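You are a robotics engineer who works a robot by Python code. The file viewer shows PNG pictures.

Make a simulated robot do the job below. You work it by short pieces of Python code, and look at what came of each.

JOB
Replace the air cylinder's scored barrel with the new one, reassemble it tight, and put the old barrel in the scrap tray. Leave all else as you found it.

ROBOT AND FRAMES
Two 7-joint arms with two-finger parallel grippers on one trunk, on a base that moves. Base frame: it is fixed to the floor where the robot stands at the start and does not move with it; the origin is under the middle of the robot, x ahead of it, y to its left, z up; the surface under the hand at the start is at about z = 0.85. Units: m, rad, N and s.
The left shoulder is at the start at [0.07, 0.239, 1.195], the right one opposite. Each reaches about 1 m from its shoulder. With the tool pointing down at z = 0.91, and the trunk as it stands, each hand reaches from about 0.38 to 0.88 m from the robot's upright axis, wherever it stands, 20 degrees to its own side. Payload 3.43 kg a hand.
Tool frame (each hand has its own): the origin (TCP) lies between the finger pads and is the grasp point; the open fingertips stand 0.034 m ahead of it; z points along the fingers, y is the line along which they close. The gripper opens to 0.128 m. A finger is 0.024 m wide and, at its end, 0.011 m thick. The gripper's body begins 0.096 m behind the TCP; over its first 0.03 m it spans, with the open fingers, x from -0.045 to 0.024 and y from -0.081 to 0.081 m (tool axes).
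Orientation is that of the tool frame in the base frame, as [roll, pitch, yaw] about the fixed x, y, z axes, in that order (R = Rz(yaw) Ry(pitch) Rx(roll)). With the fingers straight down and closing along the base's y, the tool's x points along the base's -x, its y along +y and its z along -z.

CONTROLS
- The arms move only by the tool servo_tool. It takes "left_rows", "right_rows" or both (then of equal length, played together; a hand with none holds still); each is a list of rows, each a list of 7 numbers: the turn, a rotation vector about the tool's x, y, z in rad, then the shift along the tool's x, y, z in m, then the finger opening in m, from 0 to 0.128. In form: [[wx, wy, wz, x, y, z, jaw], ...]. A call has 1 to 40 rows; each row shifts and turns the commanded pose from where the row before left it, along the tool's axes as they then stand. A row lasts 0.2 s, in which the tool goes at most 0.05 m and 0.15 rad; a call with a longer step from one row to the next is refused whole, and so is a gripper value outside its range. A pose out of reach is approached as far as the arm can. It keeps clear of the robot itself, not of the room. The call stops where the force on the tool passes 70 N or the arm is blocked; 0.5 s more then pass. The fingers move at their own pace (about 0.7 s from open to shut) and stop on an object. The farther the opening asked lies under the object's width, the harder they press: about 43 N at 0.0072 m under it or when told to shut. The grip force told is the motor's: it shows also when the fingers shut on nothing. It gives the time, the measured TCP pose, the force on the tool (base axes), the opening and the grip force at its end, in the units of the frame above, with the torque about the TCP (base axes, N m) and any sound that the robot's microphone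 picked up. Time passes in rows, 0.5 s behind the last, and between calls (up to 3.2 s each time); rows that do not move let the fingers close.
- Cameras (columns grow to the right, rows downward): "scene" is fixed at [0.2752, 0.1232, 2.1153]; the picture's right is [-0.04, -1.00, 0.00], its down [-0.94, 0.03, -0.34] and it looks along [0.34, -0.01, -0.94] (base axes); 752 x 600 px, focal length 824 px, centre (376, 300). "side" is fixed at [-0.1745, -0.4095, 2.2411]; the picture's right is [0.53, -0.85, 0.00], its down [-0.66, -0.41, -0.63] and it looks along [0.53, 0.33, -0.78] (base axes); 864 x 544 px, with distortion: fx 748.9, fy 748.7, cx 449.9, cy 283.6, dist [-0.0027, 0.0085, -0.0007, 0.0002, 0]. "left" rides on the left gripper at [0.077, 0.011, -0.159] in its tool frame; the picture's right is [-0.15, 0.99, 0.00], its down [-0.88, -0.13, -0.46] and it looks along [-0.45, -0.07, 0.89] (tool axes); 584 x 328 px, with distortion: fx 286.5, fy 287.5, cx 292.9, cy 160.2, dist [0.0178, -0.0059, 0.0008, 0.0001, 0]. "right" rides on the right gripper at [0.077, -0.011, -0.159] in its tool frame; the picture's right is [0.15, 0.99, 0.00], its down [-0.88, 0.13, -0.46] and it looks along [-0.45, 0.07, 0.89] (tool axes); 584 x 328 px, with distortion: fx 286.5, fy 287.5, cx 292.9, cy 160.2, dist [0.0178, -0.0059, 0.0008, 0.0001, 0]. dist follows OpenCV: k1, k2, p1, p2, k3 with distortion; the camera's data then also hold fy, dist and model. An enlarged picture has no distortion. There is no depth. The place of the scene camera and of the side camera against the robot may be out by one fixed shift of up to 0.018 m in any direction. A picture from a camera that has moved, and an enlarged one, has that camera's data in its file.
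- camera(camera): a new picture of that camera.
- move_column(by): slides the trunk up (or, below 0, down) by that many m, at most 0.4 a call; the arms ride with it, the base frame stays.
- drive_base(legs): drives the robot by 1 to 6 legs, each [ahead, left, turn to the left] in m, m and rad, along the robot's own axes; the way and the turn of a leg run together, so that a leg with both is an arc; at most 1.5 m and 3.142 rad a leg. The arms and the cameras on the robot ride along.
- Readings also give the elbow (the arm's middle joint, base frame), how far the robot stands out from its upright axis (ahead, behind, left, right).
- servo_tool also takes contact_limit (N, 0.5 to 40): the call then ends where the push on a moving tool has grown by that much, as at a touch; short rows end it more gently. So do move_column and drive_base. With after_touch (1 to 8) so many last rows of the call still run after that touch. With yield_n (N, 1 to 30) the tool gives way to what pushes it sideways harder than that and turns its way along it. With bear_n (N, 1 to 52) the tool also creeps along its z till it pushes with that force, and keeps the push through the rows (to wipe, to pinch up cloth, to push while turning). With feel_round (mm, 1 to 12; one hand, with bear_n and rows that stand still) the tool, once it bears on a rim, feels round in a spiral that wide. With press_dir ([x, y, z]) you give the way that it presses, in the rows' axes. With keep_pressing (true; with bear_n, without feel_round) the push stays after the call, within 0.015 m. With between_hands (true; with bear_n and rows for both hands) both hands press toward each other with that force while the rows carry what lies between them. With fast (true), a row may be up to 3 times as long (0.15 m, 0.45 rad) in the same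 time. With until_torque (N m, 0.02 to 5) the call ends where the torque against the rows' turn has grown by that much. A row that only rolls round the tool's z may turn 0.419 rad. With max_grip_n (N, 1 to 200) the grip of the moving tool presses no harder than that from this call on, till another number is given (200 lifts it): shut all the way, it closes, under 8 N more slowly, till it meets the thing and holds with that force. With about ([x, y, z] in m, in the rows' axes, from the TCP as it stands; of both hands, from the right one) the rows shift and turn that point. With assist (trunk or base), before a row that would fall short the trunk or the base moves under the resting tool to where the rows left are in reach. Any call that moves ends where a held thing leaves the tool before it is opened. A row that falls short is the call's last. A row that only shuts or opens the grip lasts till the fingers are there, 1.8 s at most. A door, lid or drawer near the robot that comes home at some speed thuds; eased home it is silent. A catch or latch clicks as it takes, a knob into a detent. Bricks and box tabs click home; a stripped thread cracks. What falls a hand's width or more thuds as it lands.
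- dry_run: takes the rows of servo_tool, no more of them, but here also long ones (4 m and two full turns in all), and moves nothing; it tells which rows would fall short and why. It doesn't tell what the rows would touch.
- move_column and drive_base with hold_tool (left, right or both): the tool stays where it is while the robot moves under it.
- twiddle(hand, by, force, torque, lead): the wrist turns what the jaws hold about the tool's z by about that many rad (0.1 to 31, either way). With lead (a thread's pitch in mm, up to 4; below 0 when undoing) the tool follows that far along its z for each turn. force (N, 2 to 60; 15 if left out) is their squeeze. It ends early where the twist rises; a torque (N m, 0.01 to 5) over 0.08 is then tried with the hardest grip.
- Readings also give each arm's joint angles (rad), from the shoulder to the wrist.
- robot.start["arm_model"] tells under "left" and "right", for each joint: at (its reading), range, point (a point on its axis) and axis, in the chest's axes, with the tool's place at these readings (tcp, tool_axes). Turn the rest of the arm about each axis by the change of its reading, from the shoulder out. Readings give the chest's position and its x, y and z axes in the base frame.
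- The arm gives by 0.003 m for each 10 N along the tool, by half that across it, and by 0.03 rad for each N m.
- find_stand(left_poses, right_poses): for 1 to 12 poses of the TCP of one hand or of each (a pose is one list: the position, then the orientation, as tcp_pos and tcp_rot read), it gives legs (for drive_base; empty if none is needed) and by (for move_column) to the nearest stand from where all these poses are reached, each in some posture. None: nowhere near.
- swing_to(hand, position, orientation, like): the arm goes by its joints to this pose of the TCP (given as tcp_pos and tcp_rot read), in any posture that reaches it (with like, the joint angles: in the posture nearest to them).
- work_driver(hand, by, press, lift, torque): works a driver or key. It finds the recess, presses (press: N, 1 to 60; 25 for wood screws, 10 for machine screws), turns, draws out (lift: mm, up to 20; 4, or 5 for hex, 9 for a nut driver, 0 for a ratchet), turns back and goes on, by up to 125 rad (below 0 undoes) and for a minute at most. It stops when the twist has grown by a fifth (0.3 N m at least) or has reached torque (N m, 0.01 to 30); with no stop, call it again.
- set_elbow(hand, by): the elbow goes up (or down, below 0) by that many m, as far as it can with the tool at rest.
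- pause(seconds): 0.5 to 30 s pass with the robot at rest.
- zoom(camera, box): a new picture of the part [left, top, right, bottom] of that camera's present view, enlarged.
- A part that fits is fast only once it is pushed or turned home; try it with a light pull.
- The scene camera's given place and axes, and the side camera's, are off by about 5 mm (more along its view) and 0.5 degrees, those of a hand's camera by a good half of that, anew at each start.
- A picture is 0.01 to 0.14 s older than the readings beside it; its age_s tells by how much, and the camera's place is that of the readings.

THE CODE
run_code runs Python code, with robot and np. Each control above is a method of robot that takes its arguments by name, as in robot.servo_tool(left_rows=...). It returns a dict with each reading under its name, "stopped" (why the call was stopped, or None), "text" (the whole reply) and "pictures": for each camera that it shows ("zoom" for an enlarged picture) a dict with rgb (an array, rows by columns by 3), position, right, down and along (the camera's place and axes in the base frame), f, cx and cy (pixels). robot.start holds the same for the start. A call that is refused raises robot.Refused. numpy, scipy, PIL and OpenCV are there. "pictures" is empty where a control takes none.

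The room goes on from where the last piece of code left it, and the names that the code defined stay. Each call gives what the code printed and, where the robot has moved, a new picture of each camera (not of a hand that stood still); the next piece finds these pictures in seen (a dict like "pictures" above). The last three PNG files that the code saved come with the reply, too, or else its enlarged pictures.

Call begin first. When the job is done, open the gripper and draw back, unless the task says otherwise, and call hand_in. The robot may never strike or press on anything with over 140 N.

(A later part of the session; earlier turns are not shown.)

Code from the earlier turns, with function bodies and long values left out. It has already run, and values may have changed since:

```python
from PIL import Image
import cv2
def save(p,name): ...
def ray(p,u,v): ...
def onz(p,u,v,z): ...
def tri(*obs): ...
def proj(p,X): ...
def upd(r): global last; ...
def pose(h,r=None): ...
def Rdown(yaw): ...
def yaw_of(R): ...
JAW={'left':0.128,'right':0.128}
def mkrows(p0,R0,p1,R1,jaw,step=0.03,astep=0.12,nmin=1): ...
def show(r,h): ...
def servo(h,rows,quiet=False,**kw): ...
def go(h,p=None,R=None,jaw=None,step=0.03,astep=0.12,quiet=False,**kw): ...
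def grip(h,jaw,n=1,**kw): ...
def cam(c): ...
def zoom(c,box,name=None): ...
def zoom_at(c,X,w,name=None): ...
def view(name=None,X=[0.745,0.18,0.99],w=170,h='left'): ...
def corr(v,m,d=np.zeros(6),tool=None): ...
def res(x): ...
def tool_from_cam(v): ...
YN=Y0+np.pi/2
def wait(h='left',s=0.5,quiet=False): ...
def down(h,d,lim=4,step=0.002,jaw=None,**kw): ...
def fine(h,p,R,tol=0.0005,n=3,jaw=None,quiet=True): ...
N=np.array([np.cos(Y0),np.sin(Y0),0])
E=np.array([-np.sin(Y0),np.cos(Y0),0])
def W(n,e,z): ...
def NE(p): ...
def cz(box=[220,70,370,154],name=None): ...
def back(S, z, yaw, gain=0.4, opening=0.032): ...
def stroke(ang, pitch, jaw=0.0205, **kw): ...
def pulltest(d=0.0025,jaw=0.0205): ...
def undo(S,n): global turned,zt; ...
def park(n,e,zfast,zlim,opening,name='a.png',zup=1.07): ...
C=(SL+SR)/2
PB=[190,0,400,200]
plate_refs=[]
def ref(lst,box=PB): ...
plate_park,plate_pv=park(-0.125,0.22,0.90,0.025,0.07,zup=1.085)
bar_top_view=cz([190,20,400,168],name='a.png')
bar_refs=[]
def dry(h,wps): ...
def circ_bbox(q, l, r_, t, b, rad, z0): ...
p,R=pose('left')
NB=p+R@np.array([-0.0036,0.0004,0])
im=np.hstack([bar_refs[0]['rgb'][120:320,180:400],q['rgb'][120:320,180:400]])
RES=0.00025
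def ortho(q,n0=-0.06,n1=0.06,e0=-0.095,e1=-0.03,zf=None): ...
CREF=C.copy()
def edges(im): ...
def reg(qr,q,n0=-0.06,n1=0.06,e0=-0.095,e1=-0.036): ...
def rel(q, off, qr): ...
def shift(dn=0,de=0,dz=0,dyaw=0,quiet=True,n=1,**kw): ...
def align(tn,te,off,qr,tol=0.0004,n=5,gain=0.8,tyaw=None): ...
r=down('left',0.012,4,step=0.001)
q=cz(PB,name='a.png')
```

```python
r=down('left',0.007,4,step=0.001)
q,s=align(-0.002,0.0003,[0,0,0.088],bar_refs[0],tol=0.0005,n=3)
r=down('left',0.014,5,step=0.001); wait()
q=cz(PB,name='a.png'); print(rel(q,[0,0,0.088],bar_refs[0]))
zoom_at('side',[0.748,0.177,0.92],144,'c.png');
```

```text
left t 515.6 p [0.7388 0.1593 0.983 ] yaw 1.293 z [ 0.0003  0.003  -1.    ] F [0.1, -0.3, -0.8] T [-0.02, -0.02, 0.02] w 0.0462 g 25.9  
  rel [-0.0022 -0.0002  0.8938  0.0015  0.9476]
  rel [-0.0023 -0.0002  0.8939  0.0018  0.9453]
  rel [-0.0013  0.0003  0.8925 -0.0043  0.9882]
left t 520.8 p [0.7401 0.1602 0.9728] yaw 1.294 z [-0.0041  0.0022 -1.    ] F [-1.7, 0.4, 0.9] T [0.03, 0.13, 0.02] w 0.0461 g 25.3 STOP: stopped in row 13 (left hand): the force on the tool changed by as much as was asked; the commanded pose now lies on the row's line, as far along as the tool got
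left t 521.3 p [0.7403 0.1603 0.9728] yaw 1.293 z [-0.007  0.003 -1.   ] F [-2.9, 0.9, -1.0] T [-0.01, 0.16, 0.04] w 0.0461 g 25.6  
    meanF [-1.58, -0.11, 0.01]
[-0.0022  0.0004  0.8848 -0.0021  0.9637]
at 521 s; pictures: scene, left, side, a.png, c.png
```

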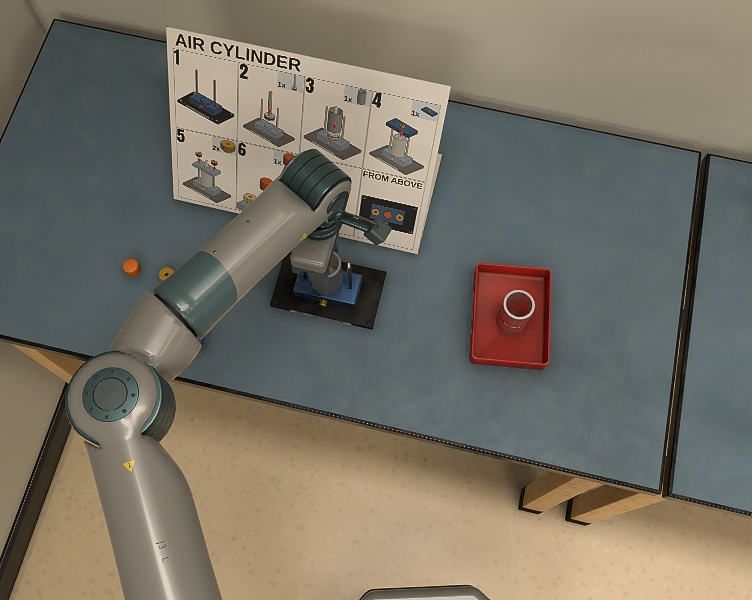

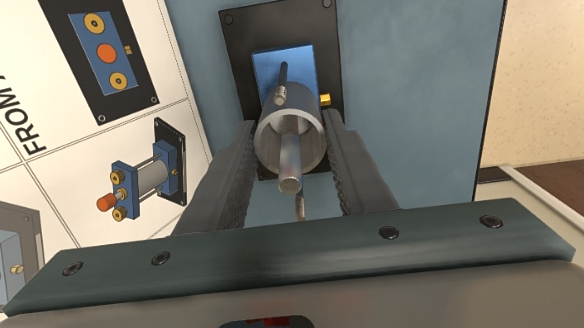

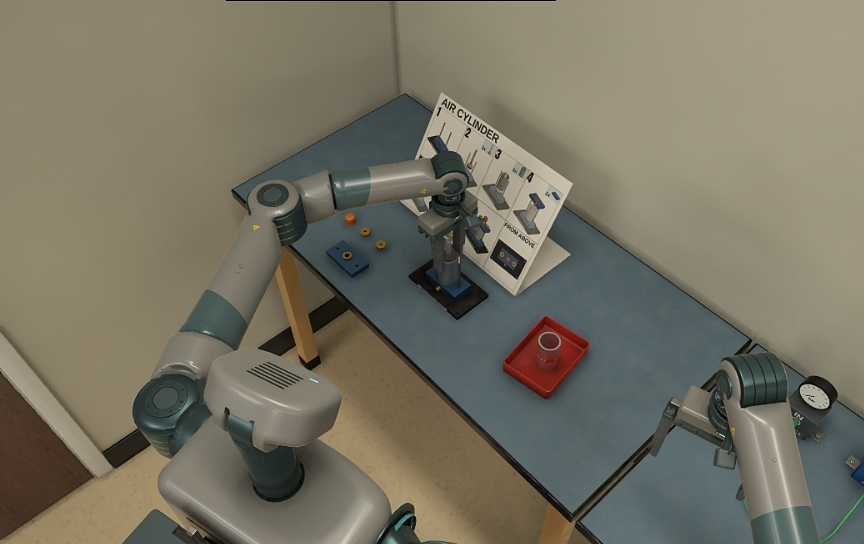

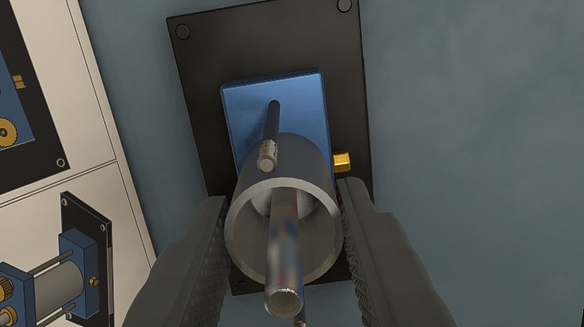

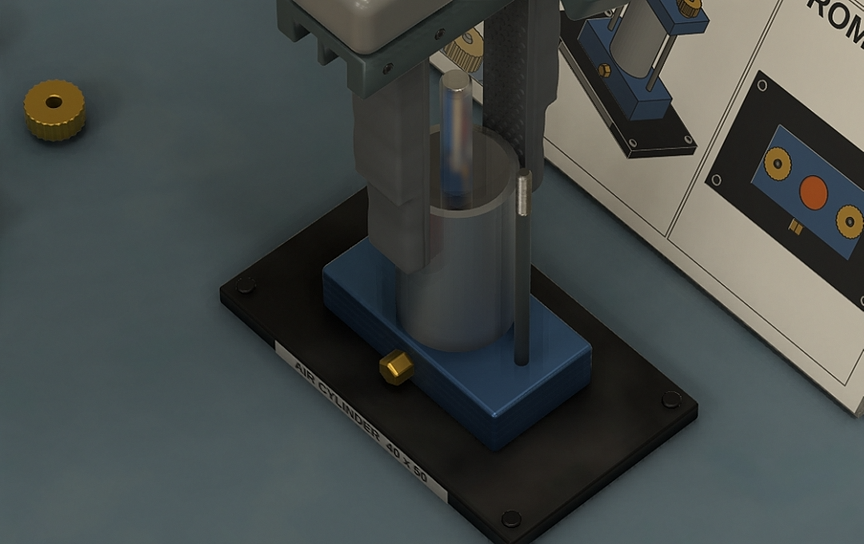

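```python
shift(dz=-0.003,n=3,quiet=False); wait()
shift(dz=0.002,quiet=False)
grip('left',0.07,n=2)
go('left',C+[0,0,1.085],YN,step=0.02)
bar_new_view=cz([190,20,400,168],name='a.png')
zoom_at('side',[0.748,0.177,0.97],144,'c.png')
pp=plate_park[0].copy()
go('left',[pp[0],pp[1],1.085],YN,quiet=True)
go('left',[pp[0],pp[1],0.93],YN,quiet=True)
fine('left',[pp[0],pp[1],0.905],YN,tol=0.001)
q=cz(PB,name='b.png')
```

```text
left t 522.0 p [0.7401 0.1603 0.9728] yaw 1.294 z [-0.0039  0.0032 -1.    ] F [-0.9, 0.9, 4.6] T [-0.04, 0.19, 0.02] w 0.0461 g 25.1  
left t 522.5 p [0.7401 0.1604 0.9727] yaw 1.294 z [-0.0025  0.0007 -1.    ] F [-1.6, 1.2, 4.1] T [-0.06, 0.21, -0.02] w 0.0461 g 24.6  
    meanF [-1.7, 1.16, 4.96]
left t 523.0 p [0.7402 0.1604 0.9727] yaw 1.294 z [-0.0059 -0.0004 -1.    ] F [-2.2, -0.4, 2.1] T [-0.05, 0.18, 0.01] w 0.0461 g 25.5  
left t 524.6 p [0.7393 0.1604 0.9733] yaw 1.294 z [-0.0102  0.0029 -0.9999] F [0.2, 0.8, 0.2] T [-0.01, 0.02, -0.02] w 0.07 g 0.1  
left t 526.4 p [0.7382 0.1598 1.0851] yaw 1.292 z [ 0.0077  0.003  -1.    ] F [-0.1, -0.4, 0.0] T [-0.01, 0.0, 0.0] w 0.07 g 0.0  
left t 534.9 p [0.6782 0.4063 0.9053] yaw 1.299 z [ 0.0007 -0.0033 -1.    ] F [-0.3, 0.7, 0.0] T [0.03, 0.0, 0.03] w 0.07 g 0.0
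at 535 s; pictures: scene, left, side, a.png, c.png, b.png
```

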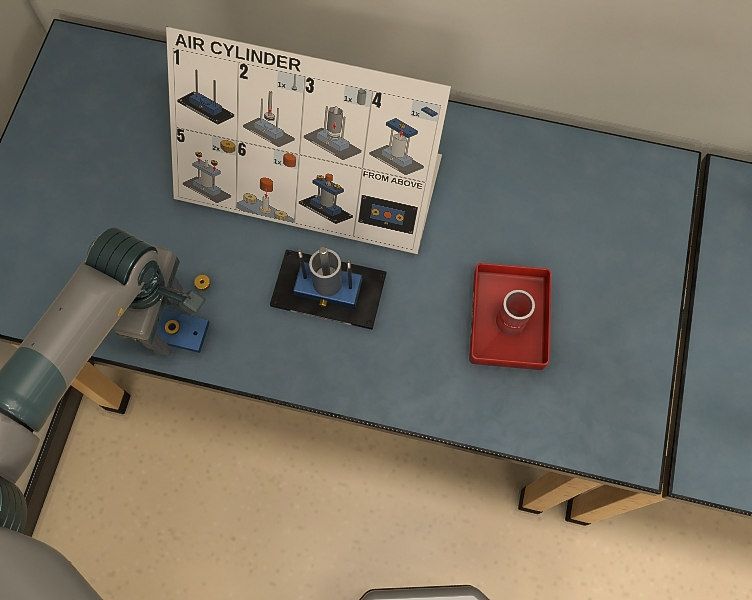

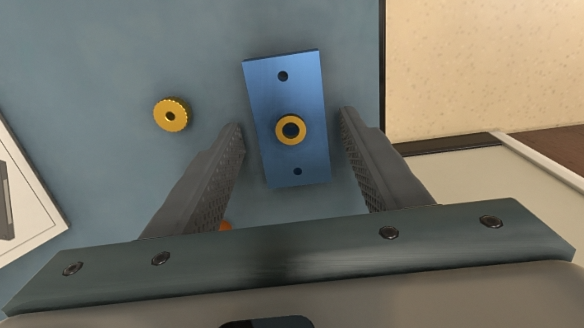

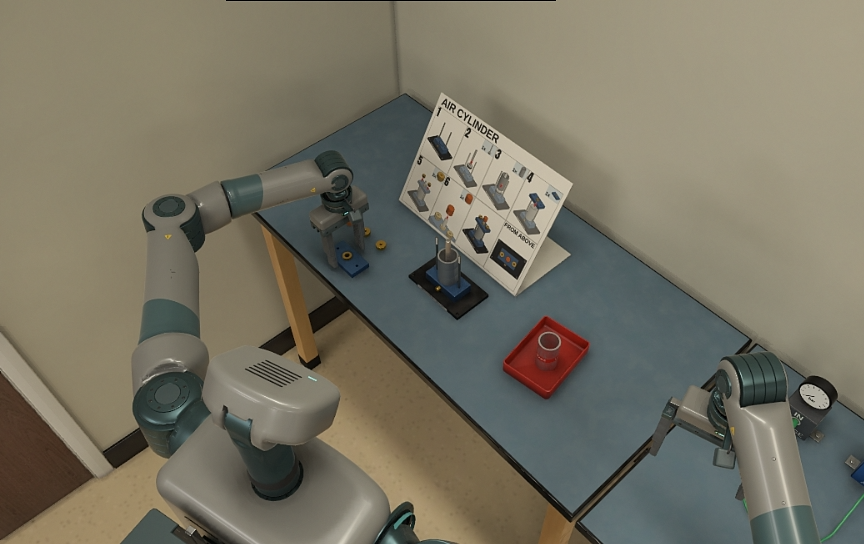

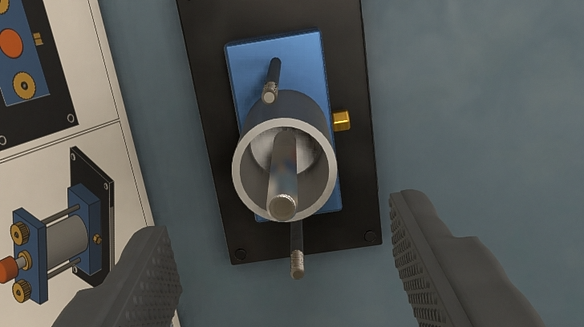

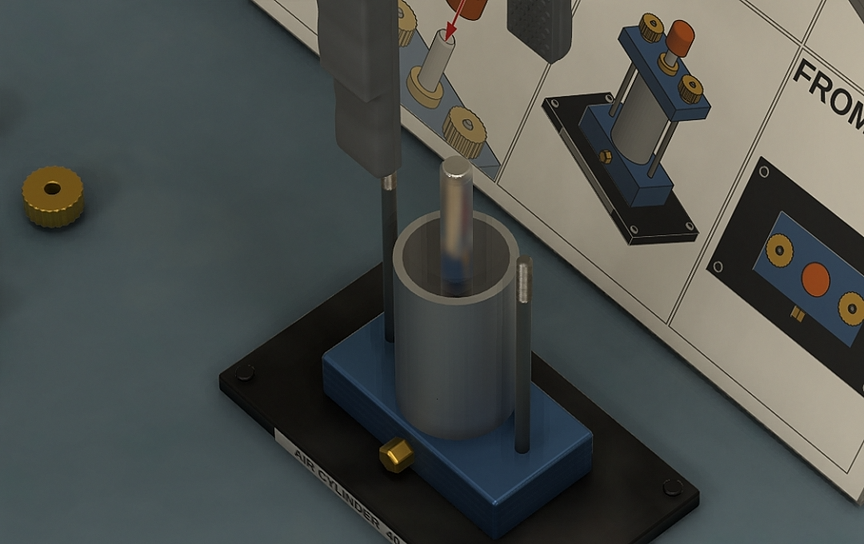

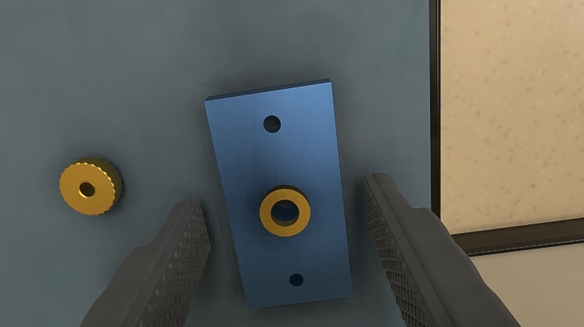

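```python
fine('left',[pp[0],pp[1],0.889],YN,tol=0.0007)
grip('left',0.0,max_grip_n=25); wait(s=1)
r=down('left',-0.02,8,step=0.002); wait()
q=cz(PB,name='a.png'); pl_held=q
a=plate_refs[-1]['rgb'][70:327,180:380]; b=q['rgb'][70:327,180:380]
Image.fromarray(np.hstack([a,b])).resize((1200,771),Image.LANCZOS).save('c.png')
def toolortho(q,ztool,x0=-0.06,x1=0.06,y0=-0.035,y1=0.035):
    yy,xx=np.meshgrid(np.arange(y0,y1,RES),np.arange(x0,x1,RES))
    p,R=q['tool']; X=p+np.stack([xx,yy,np.full(xx.shape,ztool)],-1)@R.T
    X=X-q['position']; d=X@q['along']
    u=q['cx']+q['f']*(X@q['right'])/d; v=q['cy']+q['f']*(X@q['down'])/d
    return cv2.remap(q['rgb'],u.astype(np.float32),v.astype(np.float32),cv2.INTER_CUBIC,borderMode=cv2.BORDER_REPLICATE)
Image.fromarray(np.hstack([toolortho(plate_refs[-1],0.0225),toolortho(q,0.0225)])).resize((1120,960),Image.LANCZOS).save('b.png')
```

```text
left t 536.1 p [0.6784 0.4065 0.8898] yaw 1.299 z [ 0.0007 -0.0033 -1.    ] F [-0.3, 0.0, -0.1] T [0.0, -0.06, 0.0] w 0.07 g 0.1  
left t 537.0 p [0.6784 0.4067 0.89  ] yaw 1.295 z [-0.0029 -0.0044 -1.    ] F [0.8, 0.7, 0.9] T [0.01, 0.02, 0.02] w 0.0516 g 25.0  
left t 538.0 p [0.6783 0.4063 0.89  ] yaw 1.295 z [-0.0029 -0.0044 -1.    ] F [0.3, 0.7, -0.2] T [-0.01, 0.03, -0.01] w 0.0517 g 25.2  
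    meanF [0.31, 0.79, 0.04]
left t 540.7 p [0.6783 0.4068 0.9086] yaw 1.295 z [-0.0029 -0.0044 -1.    ] F [-0.4, -0.4, -1.3] T [-0.01, 0.02, -0.01] w 0.0517 g 25.6  
left t 541.2 p [0.6785 0.4067 0.9088] yaw 1.295 z [-0.0019 -0.0046 -1.    ] F [-0.1, 0.0, -2.7] T [0.0, 0.0, 0.02] w 0.0517 g 25.3  
    meanF [-0.02, 0.14, -1.84]
at 541 s; pictures: scene, left, side, a.png, c.png, b.png
```

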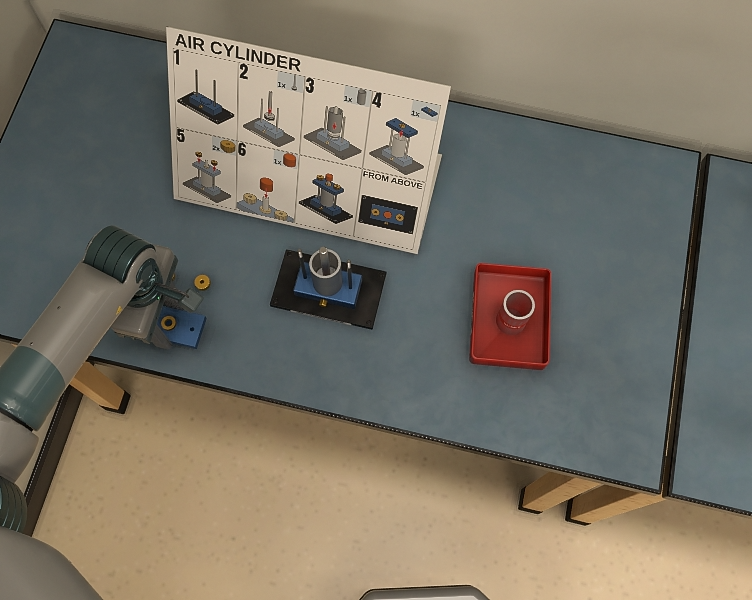

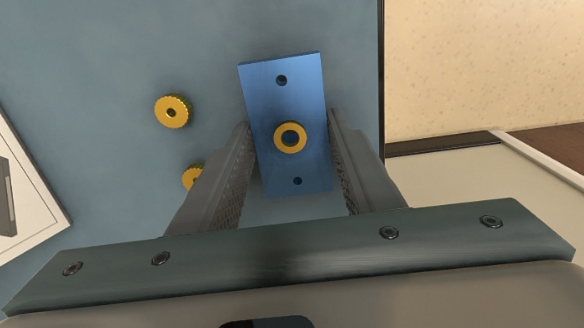

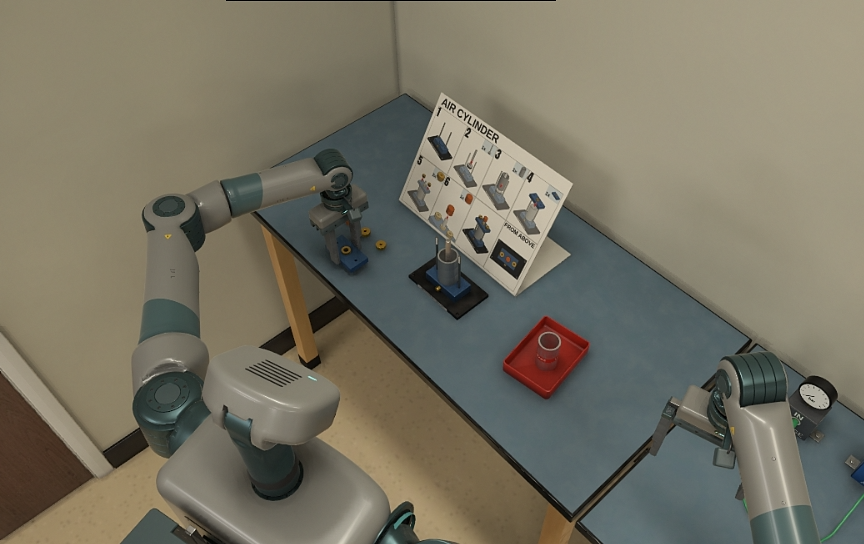

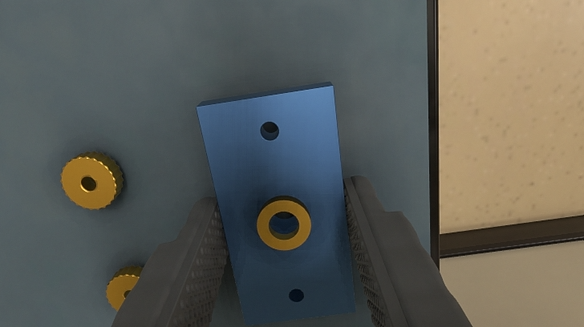

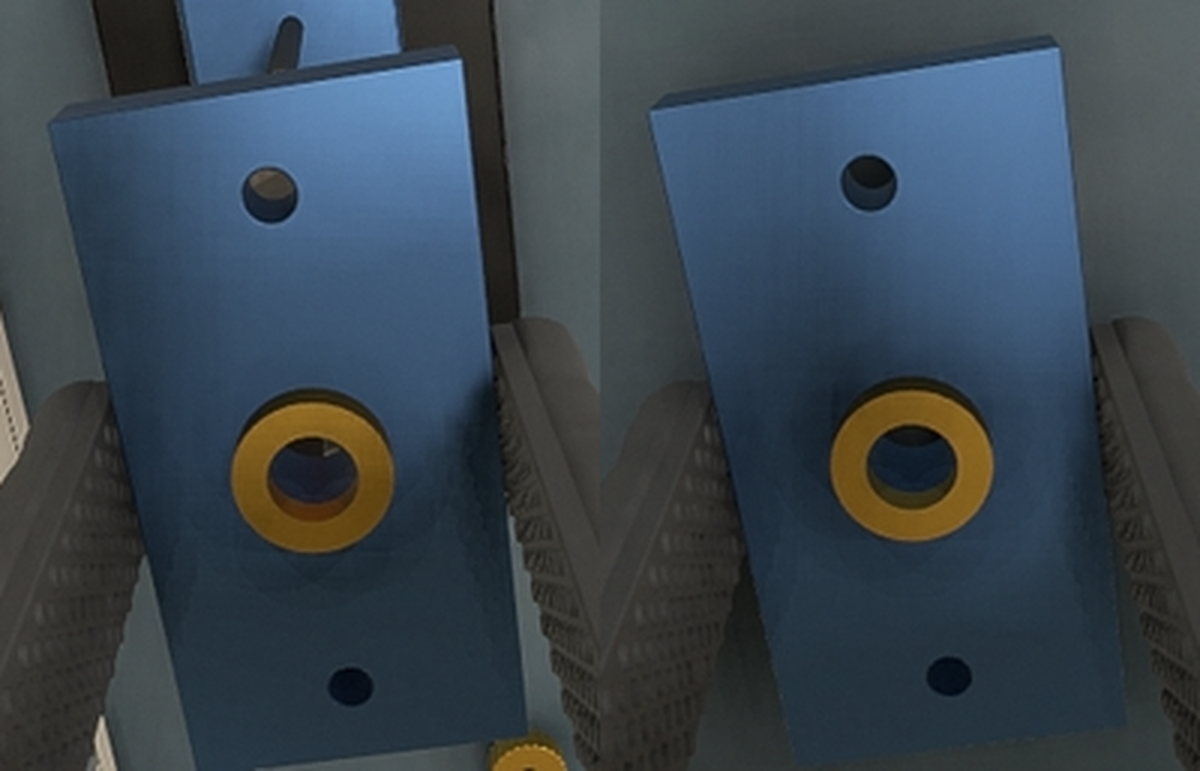

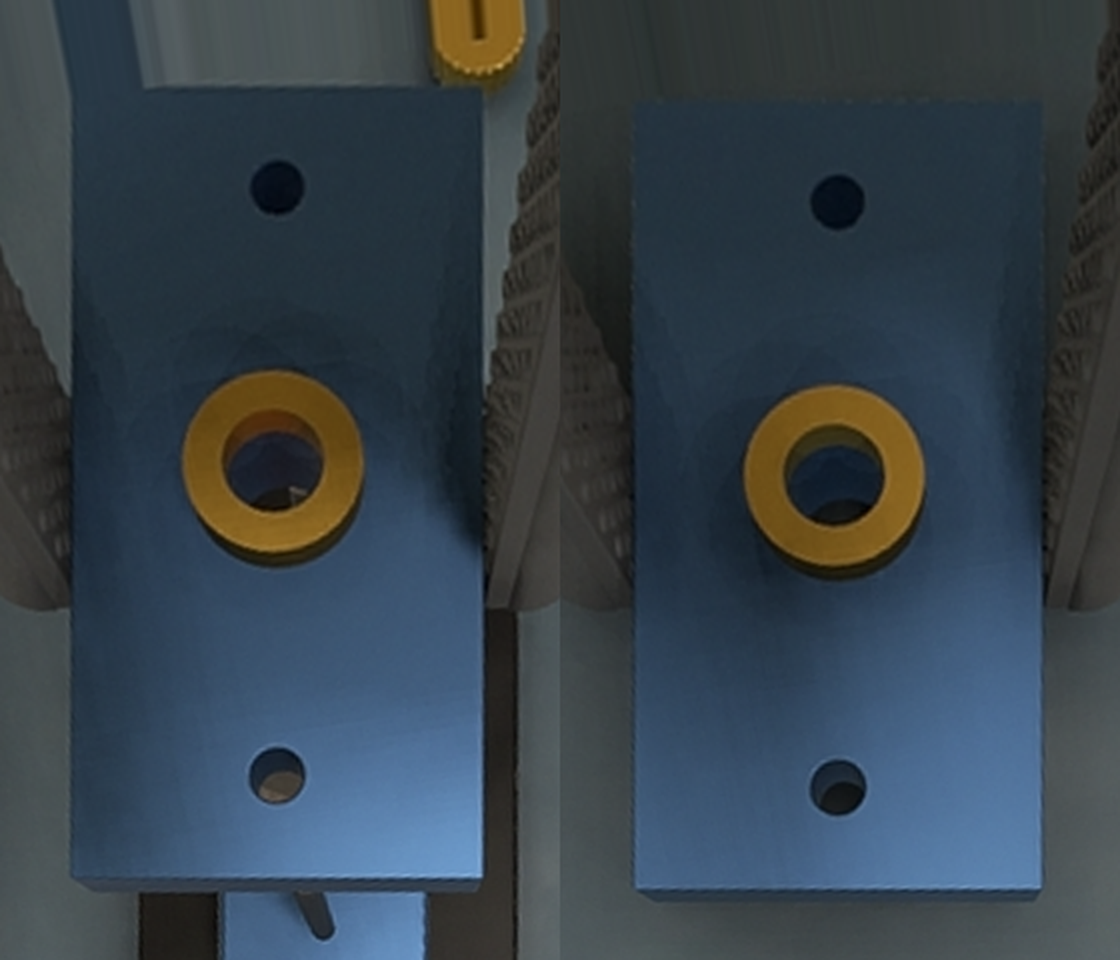

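```python
for nm,v,rod,s1,s2 in [('old',bar_top_view,(286,230),(268,109),(299,301)),('new',bar_new_view,(283,206),(269,97),(297,273))]:
    a=onz(v,*s1,0.9935); b=onz(v,*s2,0.9935); m=(a+b)/2
    print(nm,np.linalg.norm(a-b),[ (z,((onz(v,*rod,z)-m)@N).round(4),((onz(v,*rod,z)-m)@E).round(4)) for z in (1.010,1.013,1.016)])
def rel(q,off,qr,e1=-0.036):
    d,a,cc=reg(qr,q,e1=e1); p,R=q['tool']; X=p+R@np.array(off)-CREF
    return np.array([X@N-d[0],X@E-d[1],X[2],yaw_of(R)-YN-a,cc])
for v in plate_refs: print(rel(v,[0.0001,-0.0003,0.036],plate_refs[4],e1=-0.043))
go('left',[pp[0],pp[1],1.09],YN,quiet=True)
go('left',C+[0,0,1.09],YN,quiet=True)
fine('left',C+0.0013*E+[0,0,1.062],YN,tol=0.001)
q=cz(PB,name='a.png'); print(rel(q,[0.0014,-0.0003,0.037],plate_refs[4],e1=-0.043))
Image.fromarray(np.hstack([ortho(plate_refs[4]),ortho(q)])).save('b.png')
zoom_at('side',[0.748,0.177,1.0],144,'c.png');
```

```text
old 0.07388194819616466 [(1.01, np.float64(-0.0005), np.float64(0.0012)), (1.013, np.float64(-0.0006), np.float64(0.0001)), (1.016, np.float64(-0.0008), np.float64(-0.0009))]
new 0.0729204824444588 [(1.01, np.float64(0.0003), np.float64(0.0009)), (1.013, np.float64(0.0002), np.float64(-0.0)), (1.016, np.float64(-0.0), np.float64(-0.001))]
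[-0.0012  0.0006  0.9632  0.0016  0.9825]
[-0.0011  0.0007  0.9723  0.0045  0.9645]
[-0.0014  0.0007  0.9793  0.004   0.9465]
[-0.0017  0.0009  0.9862  0.004   0.9393]
[-0.0015  0.0018  0.9951 -0.0007  1.    ]
[-0.0021  0.0019  1.0044  0.0032  0.9507]
[-0.0024  0.0008  1.0121  0.0039  0.8414]
[-0.0027  0.0013  1.0208  0.0033  0.8701]
[-0.002   0.002   1.0445  0.0032  0.8446]
left t 549.1 p [0.7386 0.1605 1.0606] yaw 1.299 z [-0.0007  0.0033 -1.    ] F [-0.3, 0.3, -1.6] T [0.01, 0.02, 0.04] w 0.0517 g 25.6  
[-0.0013 -0.0005  1.0243  0.0063  0.8994]
at 549 s; pictures: scene, left, side, a.png, b.png, c.png
```

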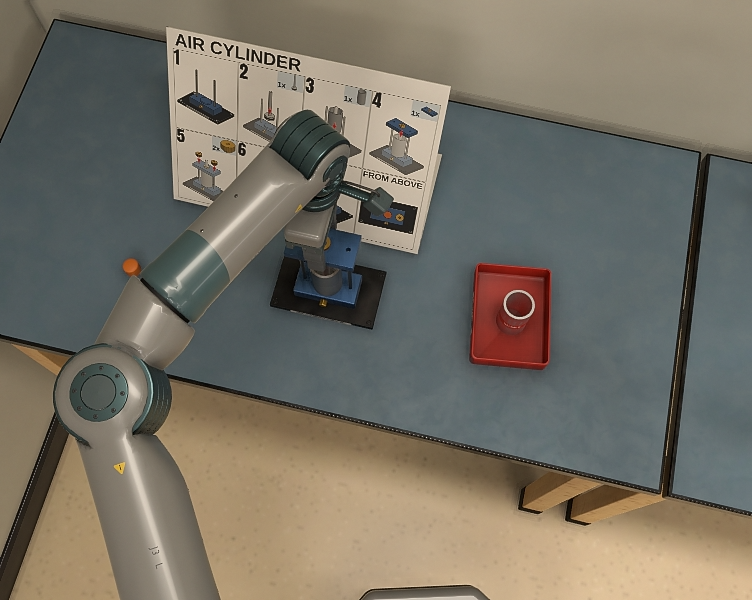

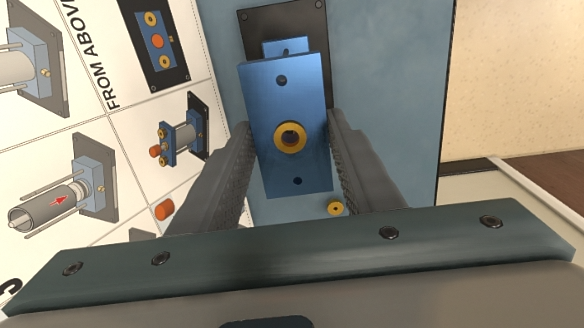

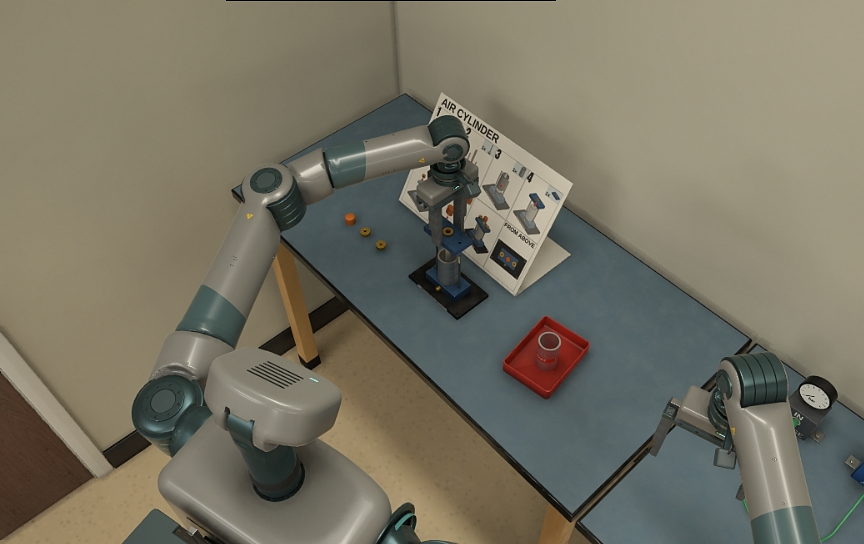

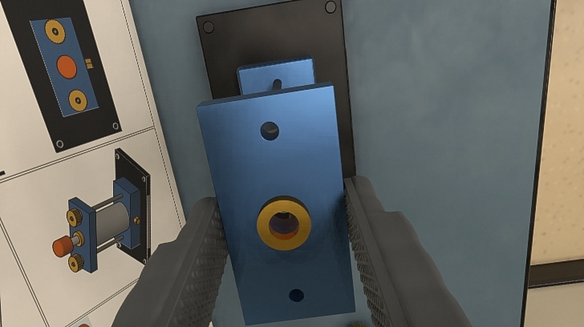

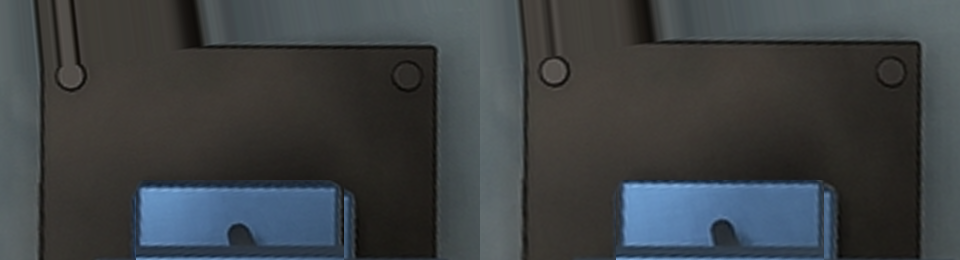

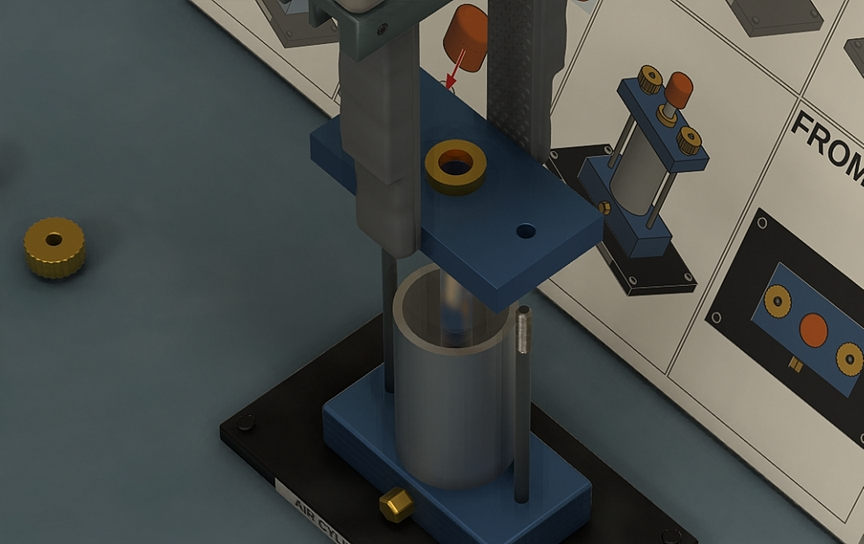

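```python
def align(tn,te,off,qr,tol=0.0004,n=5,gain=0.8,tyaw=None,e1=-0.043):
    for i in range(n):
        wait(quiet=True); q=cz(PB); s=rel(q,off,qr,e1=e1); print('  rel',s)
        dn,de=tn-s[0],te-s[1]; dy=0 if tyaw is None else tyaw-s[3]
        if (np.hypot(dn,de)<tol and abs(dy)<0.006) or i==n-1: break
        shift(gain*dn,gain*de,0,0.7*dy)
    return q,s
POFF=[0.0014,-0.0003,0.037]
shift(0,0.0008,-0.004,n=2)
q,s=align(-0.0011,0.0006,POFF,plate_refs[4],tyaw=0.002)
r=down('left',0.018,4,step=0.001); wait()
q=cz(PB,name='a.png'); print(rel(q,POFF,plate_refs[4],e1=-0.043))
zoom_at('side',[0.748,0.177,1.0],144,'c.png');
```

```text
rel [-0.0011  0.0008  1.0218  0.0054  0.9713]
left t 552.4 p [0.7391 0.1611 1.0548] yaw 1.299 z [-0.0005  0.0043 -1.    ] F [0.1, 0.4, -0.1] T [-0.03, -0.04, 0.01] w 0.0517 g 25.3 STOP: stopped in row 8 (left hand): the force on the tool changed by as much as was asked; the commanded pose now lies on the row's line, as far along as the tool got
left t 552.9 p [0.7391 0.161  1.0549] yaw 1.297 z [-0.0009  0.0065 -1.    ] F [0.3, 1.0, -0.2] T [0.01, 0.01, 0.01] w 0.0517 g 24.5  
    meanF [0.33, 0.69, -0.38]
[-0.0009  0.0014  1.0179  0.0019  0.9491]
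at 553 s; pictures: scene, left, side, a.png, c.png
```

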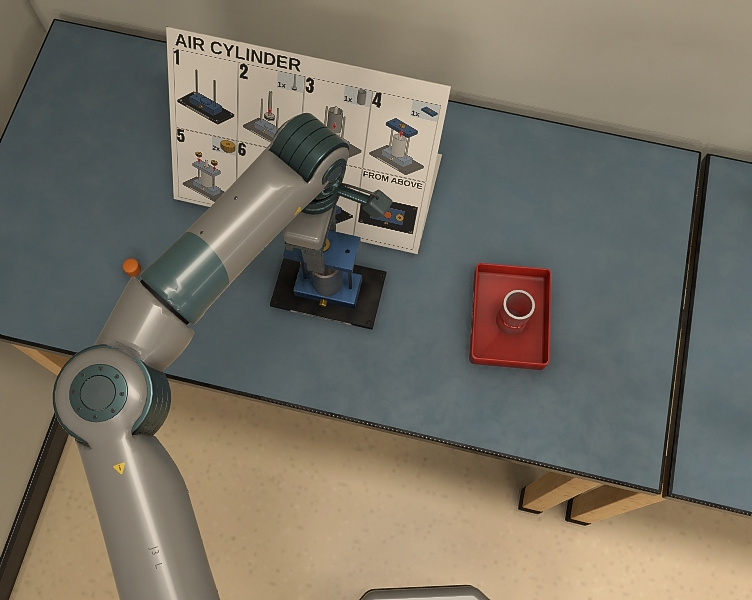

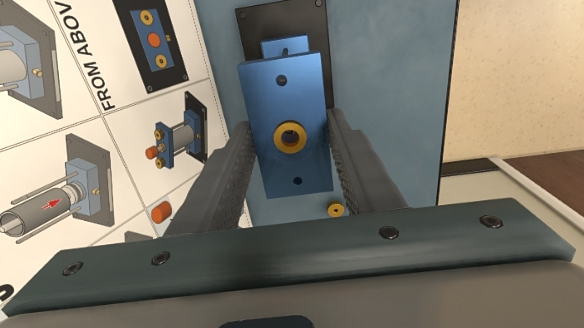

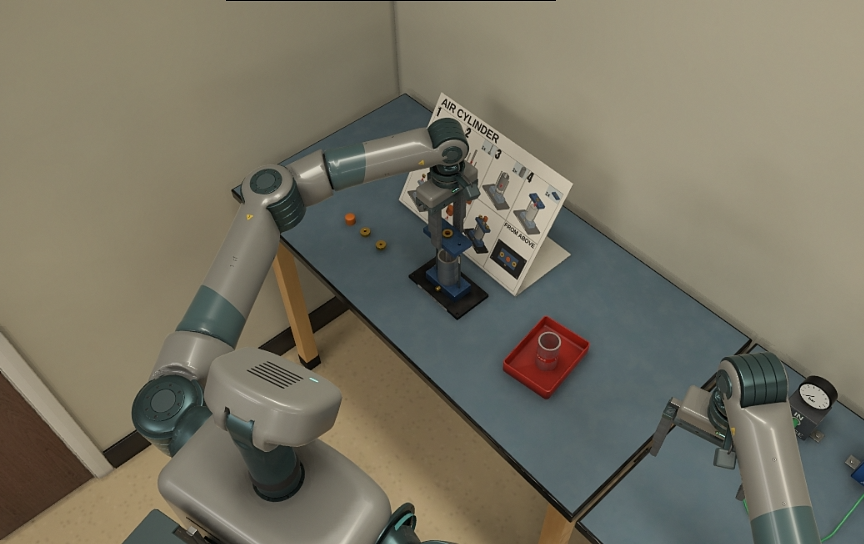

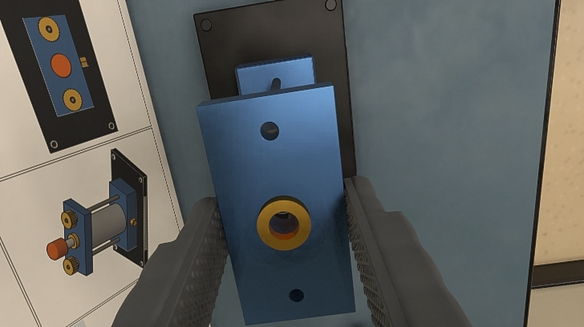

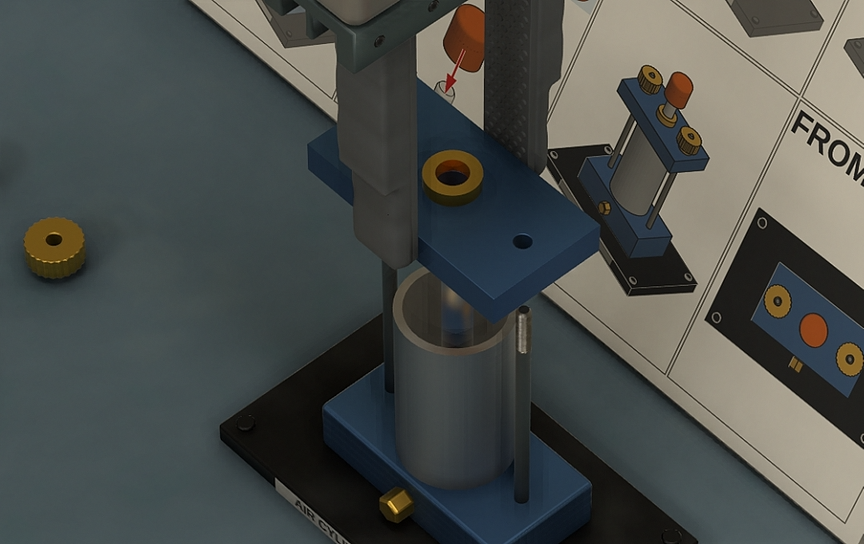

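```python
q=cz([265,118,315,158],name='a.png')
im=toolortho(q,0.040,-0.012,0.012,-0.012,0.012)
im=np.clip(im.astype(float)*2.2,0,255).astype(np.uint8)
im=cv2.resize(im,None,fx=8,fy=8,interpolation=cv2.INTER_CUBIC)
cv2.circle(im,(int((0.012-0.0003)/RES*8),int((0.012+0.0014)/RES*8)),int(0.0063/RES*8),(0,255,0),1)
Image.fromarray(im).save('b.png')
```

```text
at 553 s; pictures: a.png, b.png
```

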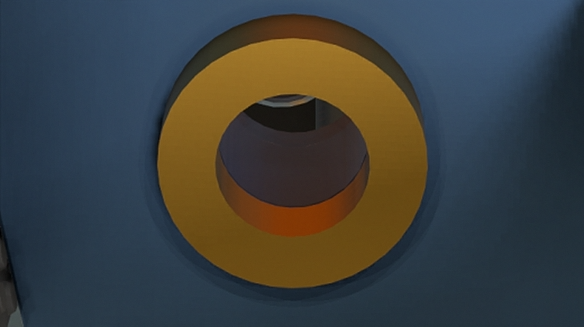

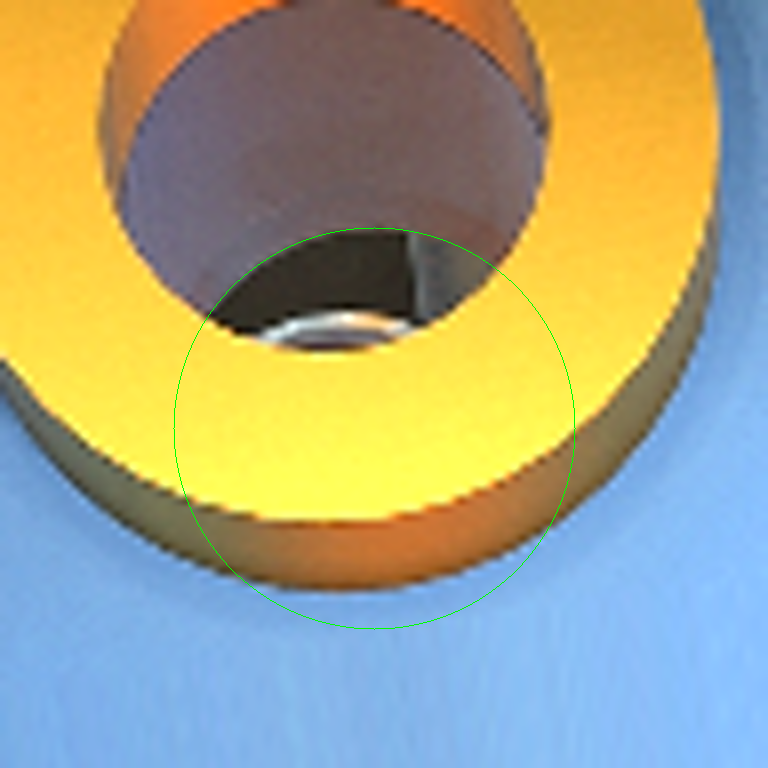

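```python
def bushlook(name='b.png'):
    q=cz([265,118,315,158])
    im=toolortho(q,0.040,-0.010,0.006,-0.012,0.012)
    im=np.clip(im.astype(float)*2.2,0,255).astype(np.uint8)
    im=cv2.resize(im,None,fx=8,fy=8,interpolation=cv2.INTER_CUBIC)
    cv2.circle(im,(int((0.012-0.0003)/RES*8),int((0.010+0.0014)/RES*8)),int(0.0063/RES*8),(0,255,0),1)
    Image.fromarray(im).save(name)
shift(dz=0.002); wait(); bushlook('a.png')
print(rel(cz(PB),POFF,plate_refs[4],e1=-0.043))
shift(0.0009,-0.0015,0); wait(); bushlook('b.png')
print(rel(cz(PB),POFF,plate_refs[4],e1=-0.043))
zoom_at('side',[0.748,0.177,1.0],144,'c.png');
```

```text
left t 554.5 p [0.7379 0.1623 1.058 ] yaw 1.297 z [-0.0014  0.0046 -1.    ] F [0.3, -0.7, -1.9] T [0.01, 0.02, 0.0] w 0.0517 g 25.6  
    meanF [-0.13, 0.56, -1.76]
[-0.0014  0.0022  1.021   0.0012  0.8878]
left t 555.6 p [0.7386 0.1612 1.0581] yaw 1.297 z [-0.0014  0.0046 -1.    ] F [1.1, -0.1, -1.9] T [0.03, 0.0, -0.03] w 0.0517 g 25.5  
    meanF [-0.03, -0.14, -2.13]
[-0.0004  0.0002  1.0192  0.005   0.9555]
at 556 s; pictures: scene, side, a.png, b.png, c.png
```

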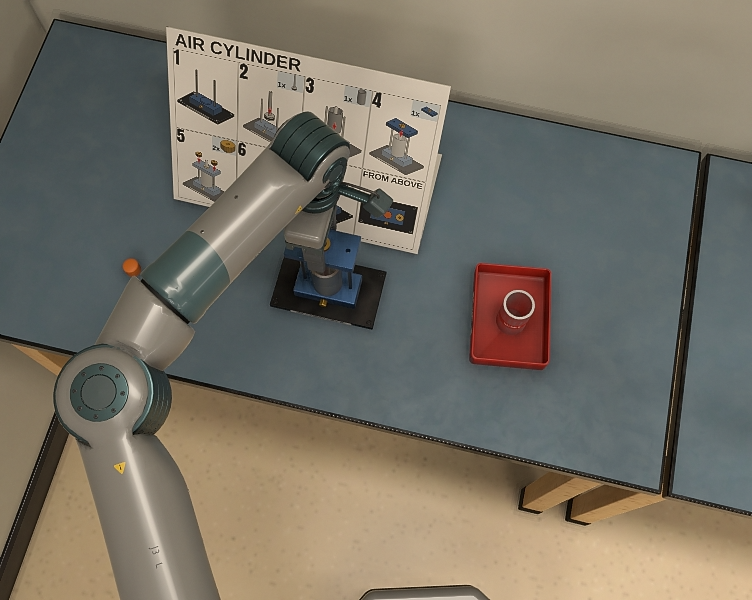

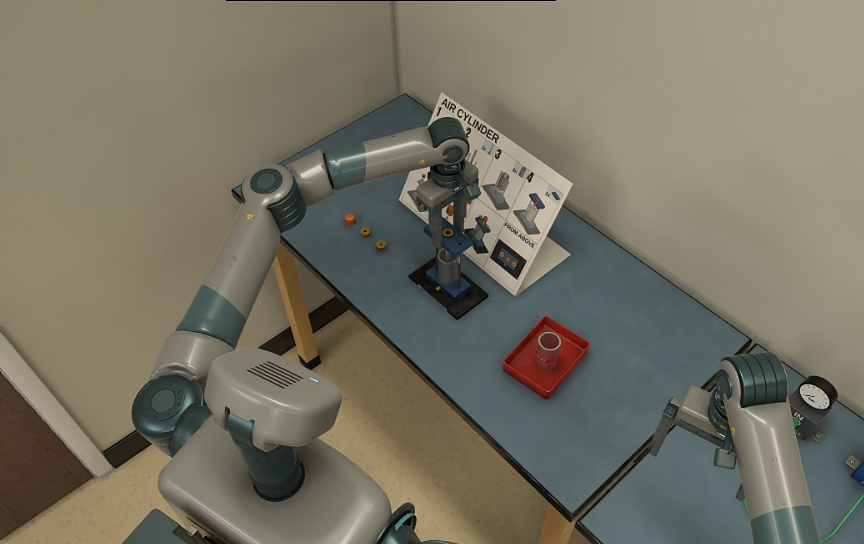

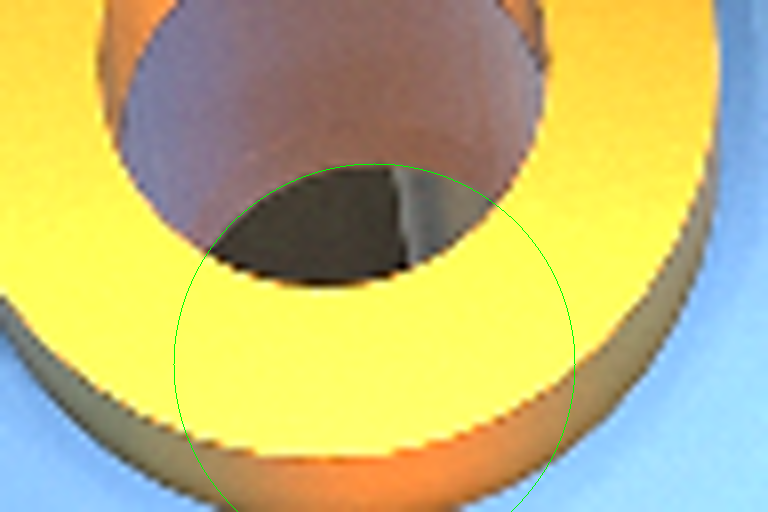

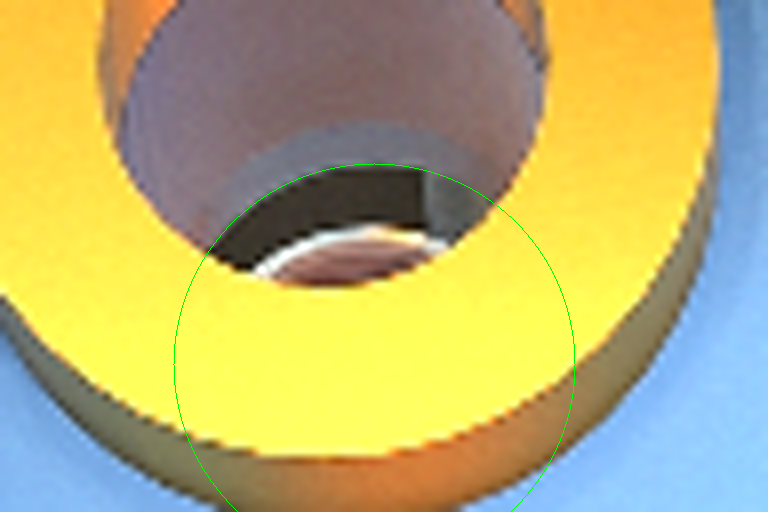

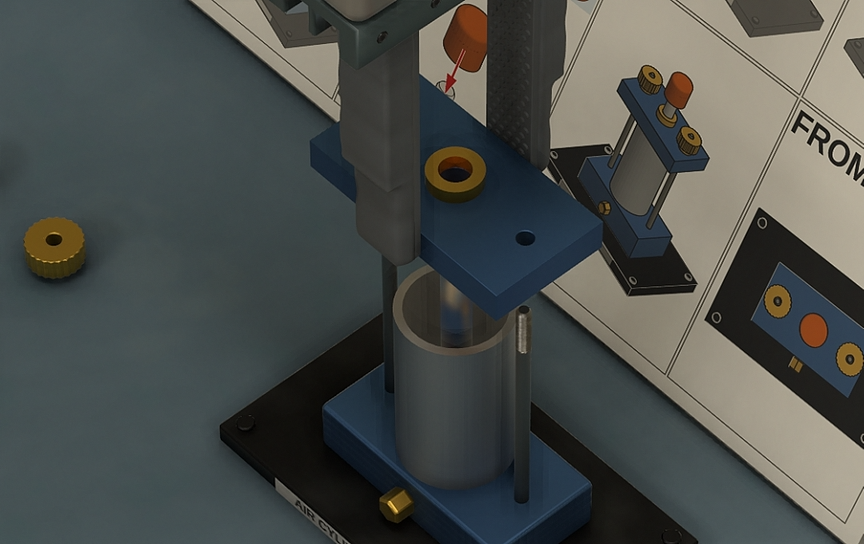

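```python
shift(0.0001,-0.0005,0)
r=down('left',0.016,4,step=0.001); wait()
bushlook('b.png')
q=cz(PB,name='a.png'); print(rel(q,POFF,plate_refs[4],e1=-0.043))
zoom_at('side',[0.748,0.177,1.0],144,'c.png');
```

```text
left t 559.5 p [0.7377 0.1601 1.0416] yaw 1.297 z [-0.0009  0.0065 -1.    ] F [-0.6, 0.7, -2.2] T [0.01, 0.0, 0.01] w 0.0517 g 25.6  
left t 560.0 p [0.7378 0.16   1.0415] yaw 1.299 z [ 0.0001  0.0062 -1.    ] F [0.2, -0.5, -2.9] T [0.02, 0.01, 0.02] w 0.0517 g 25.0  
    meanF [-0.09, 0.25, -2.0]
[ 0.0002 -0.0003  1.0046  0.0061  0.961 ]
at 560 s; pictures: scene, left, side, b.png, a.png, c.png
```

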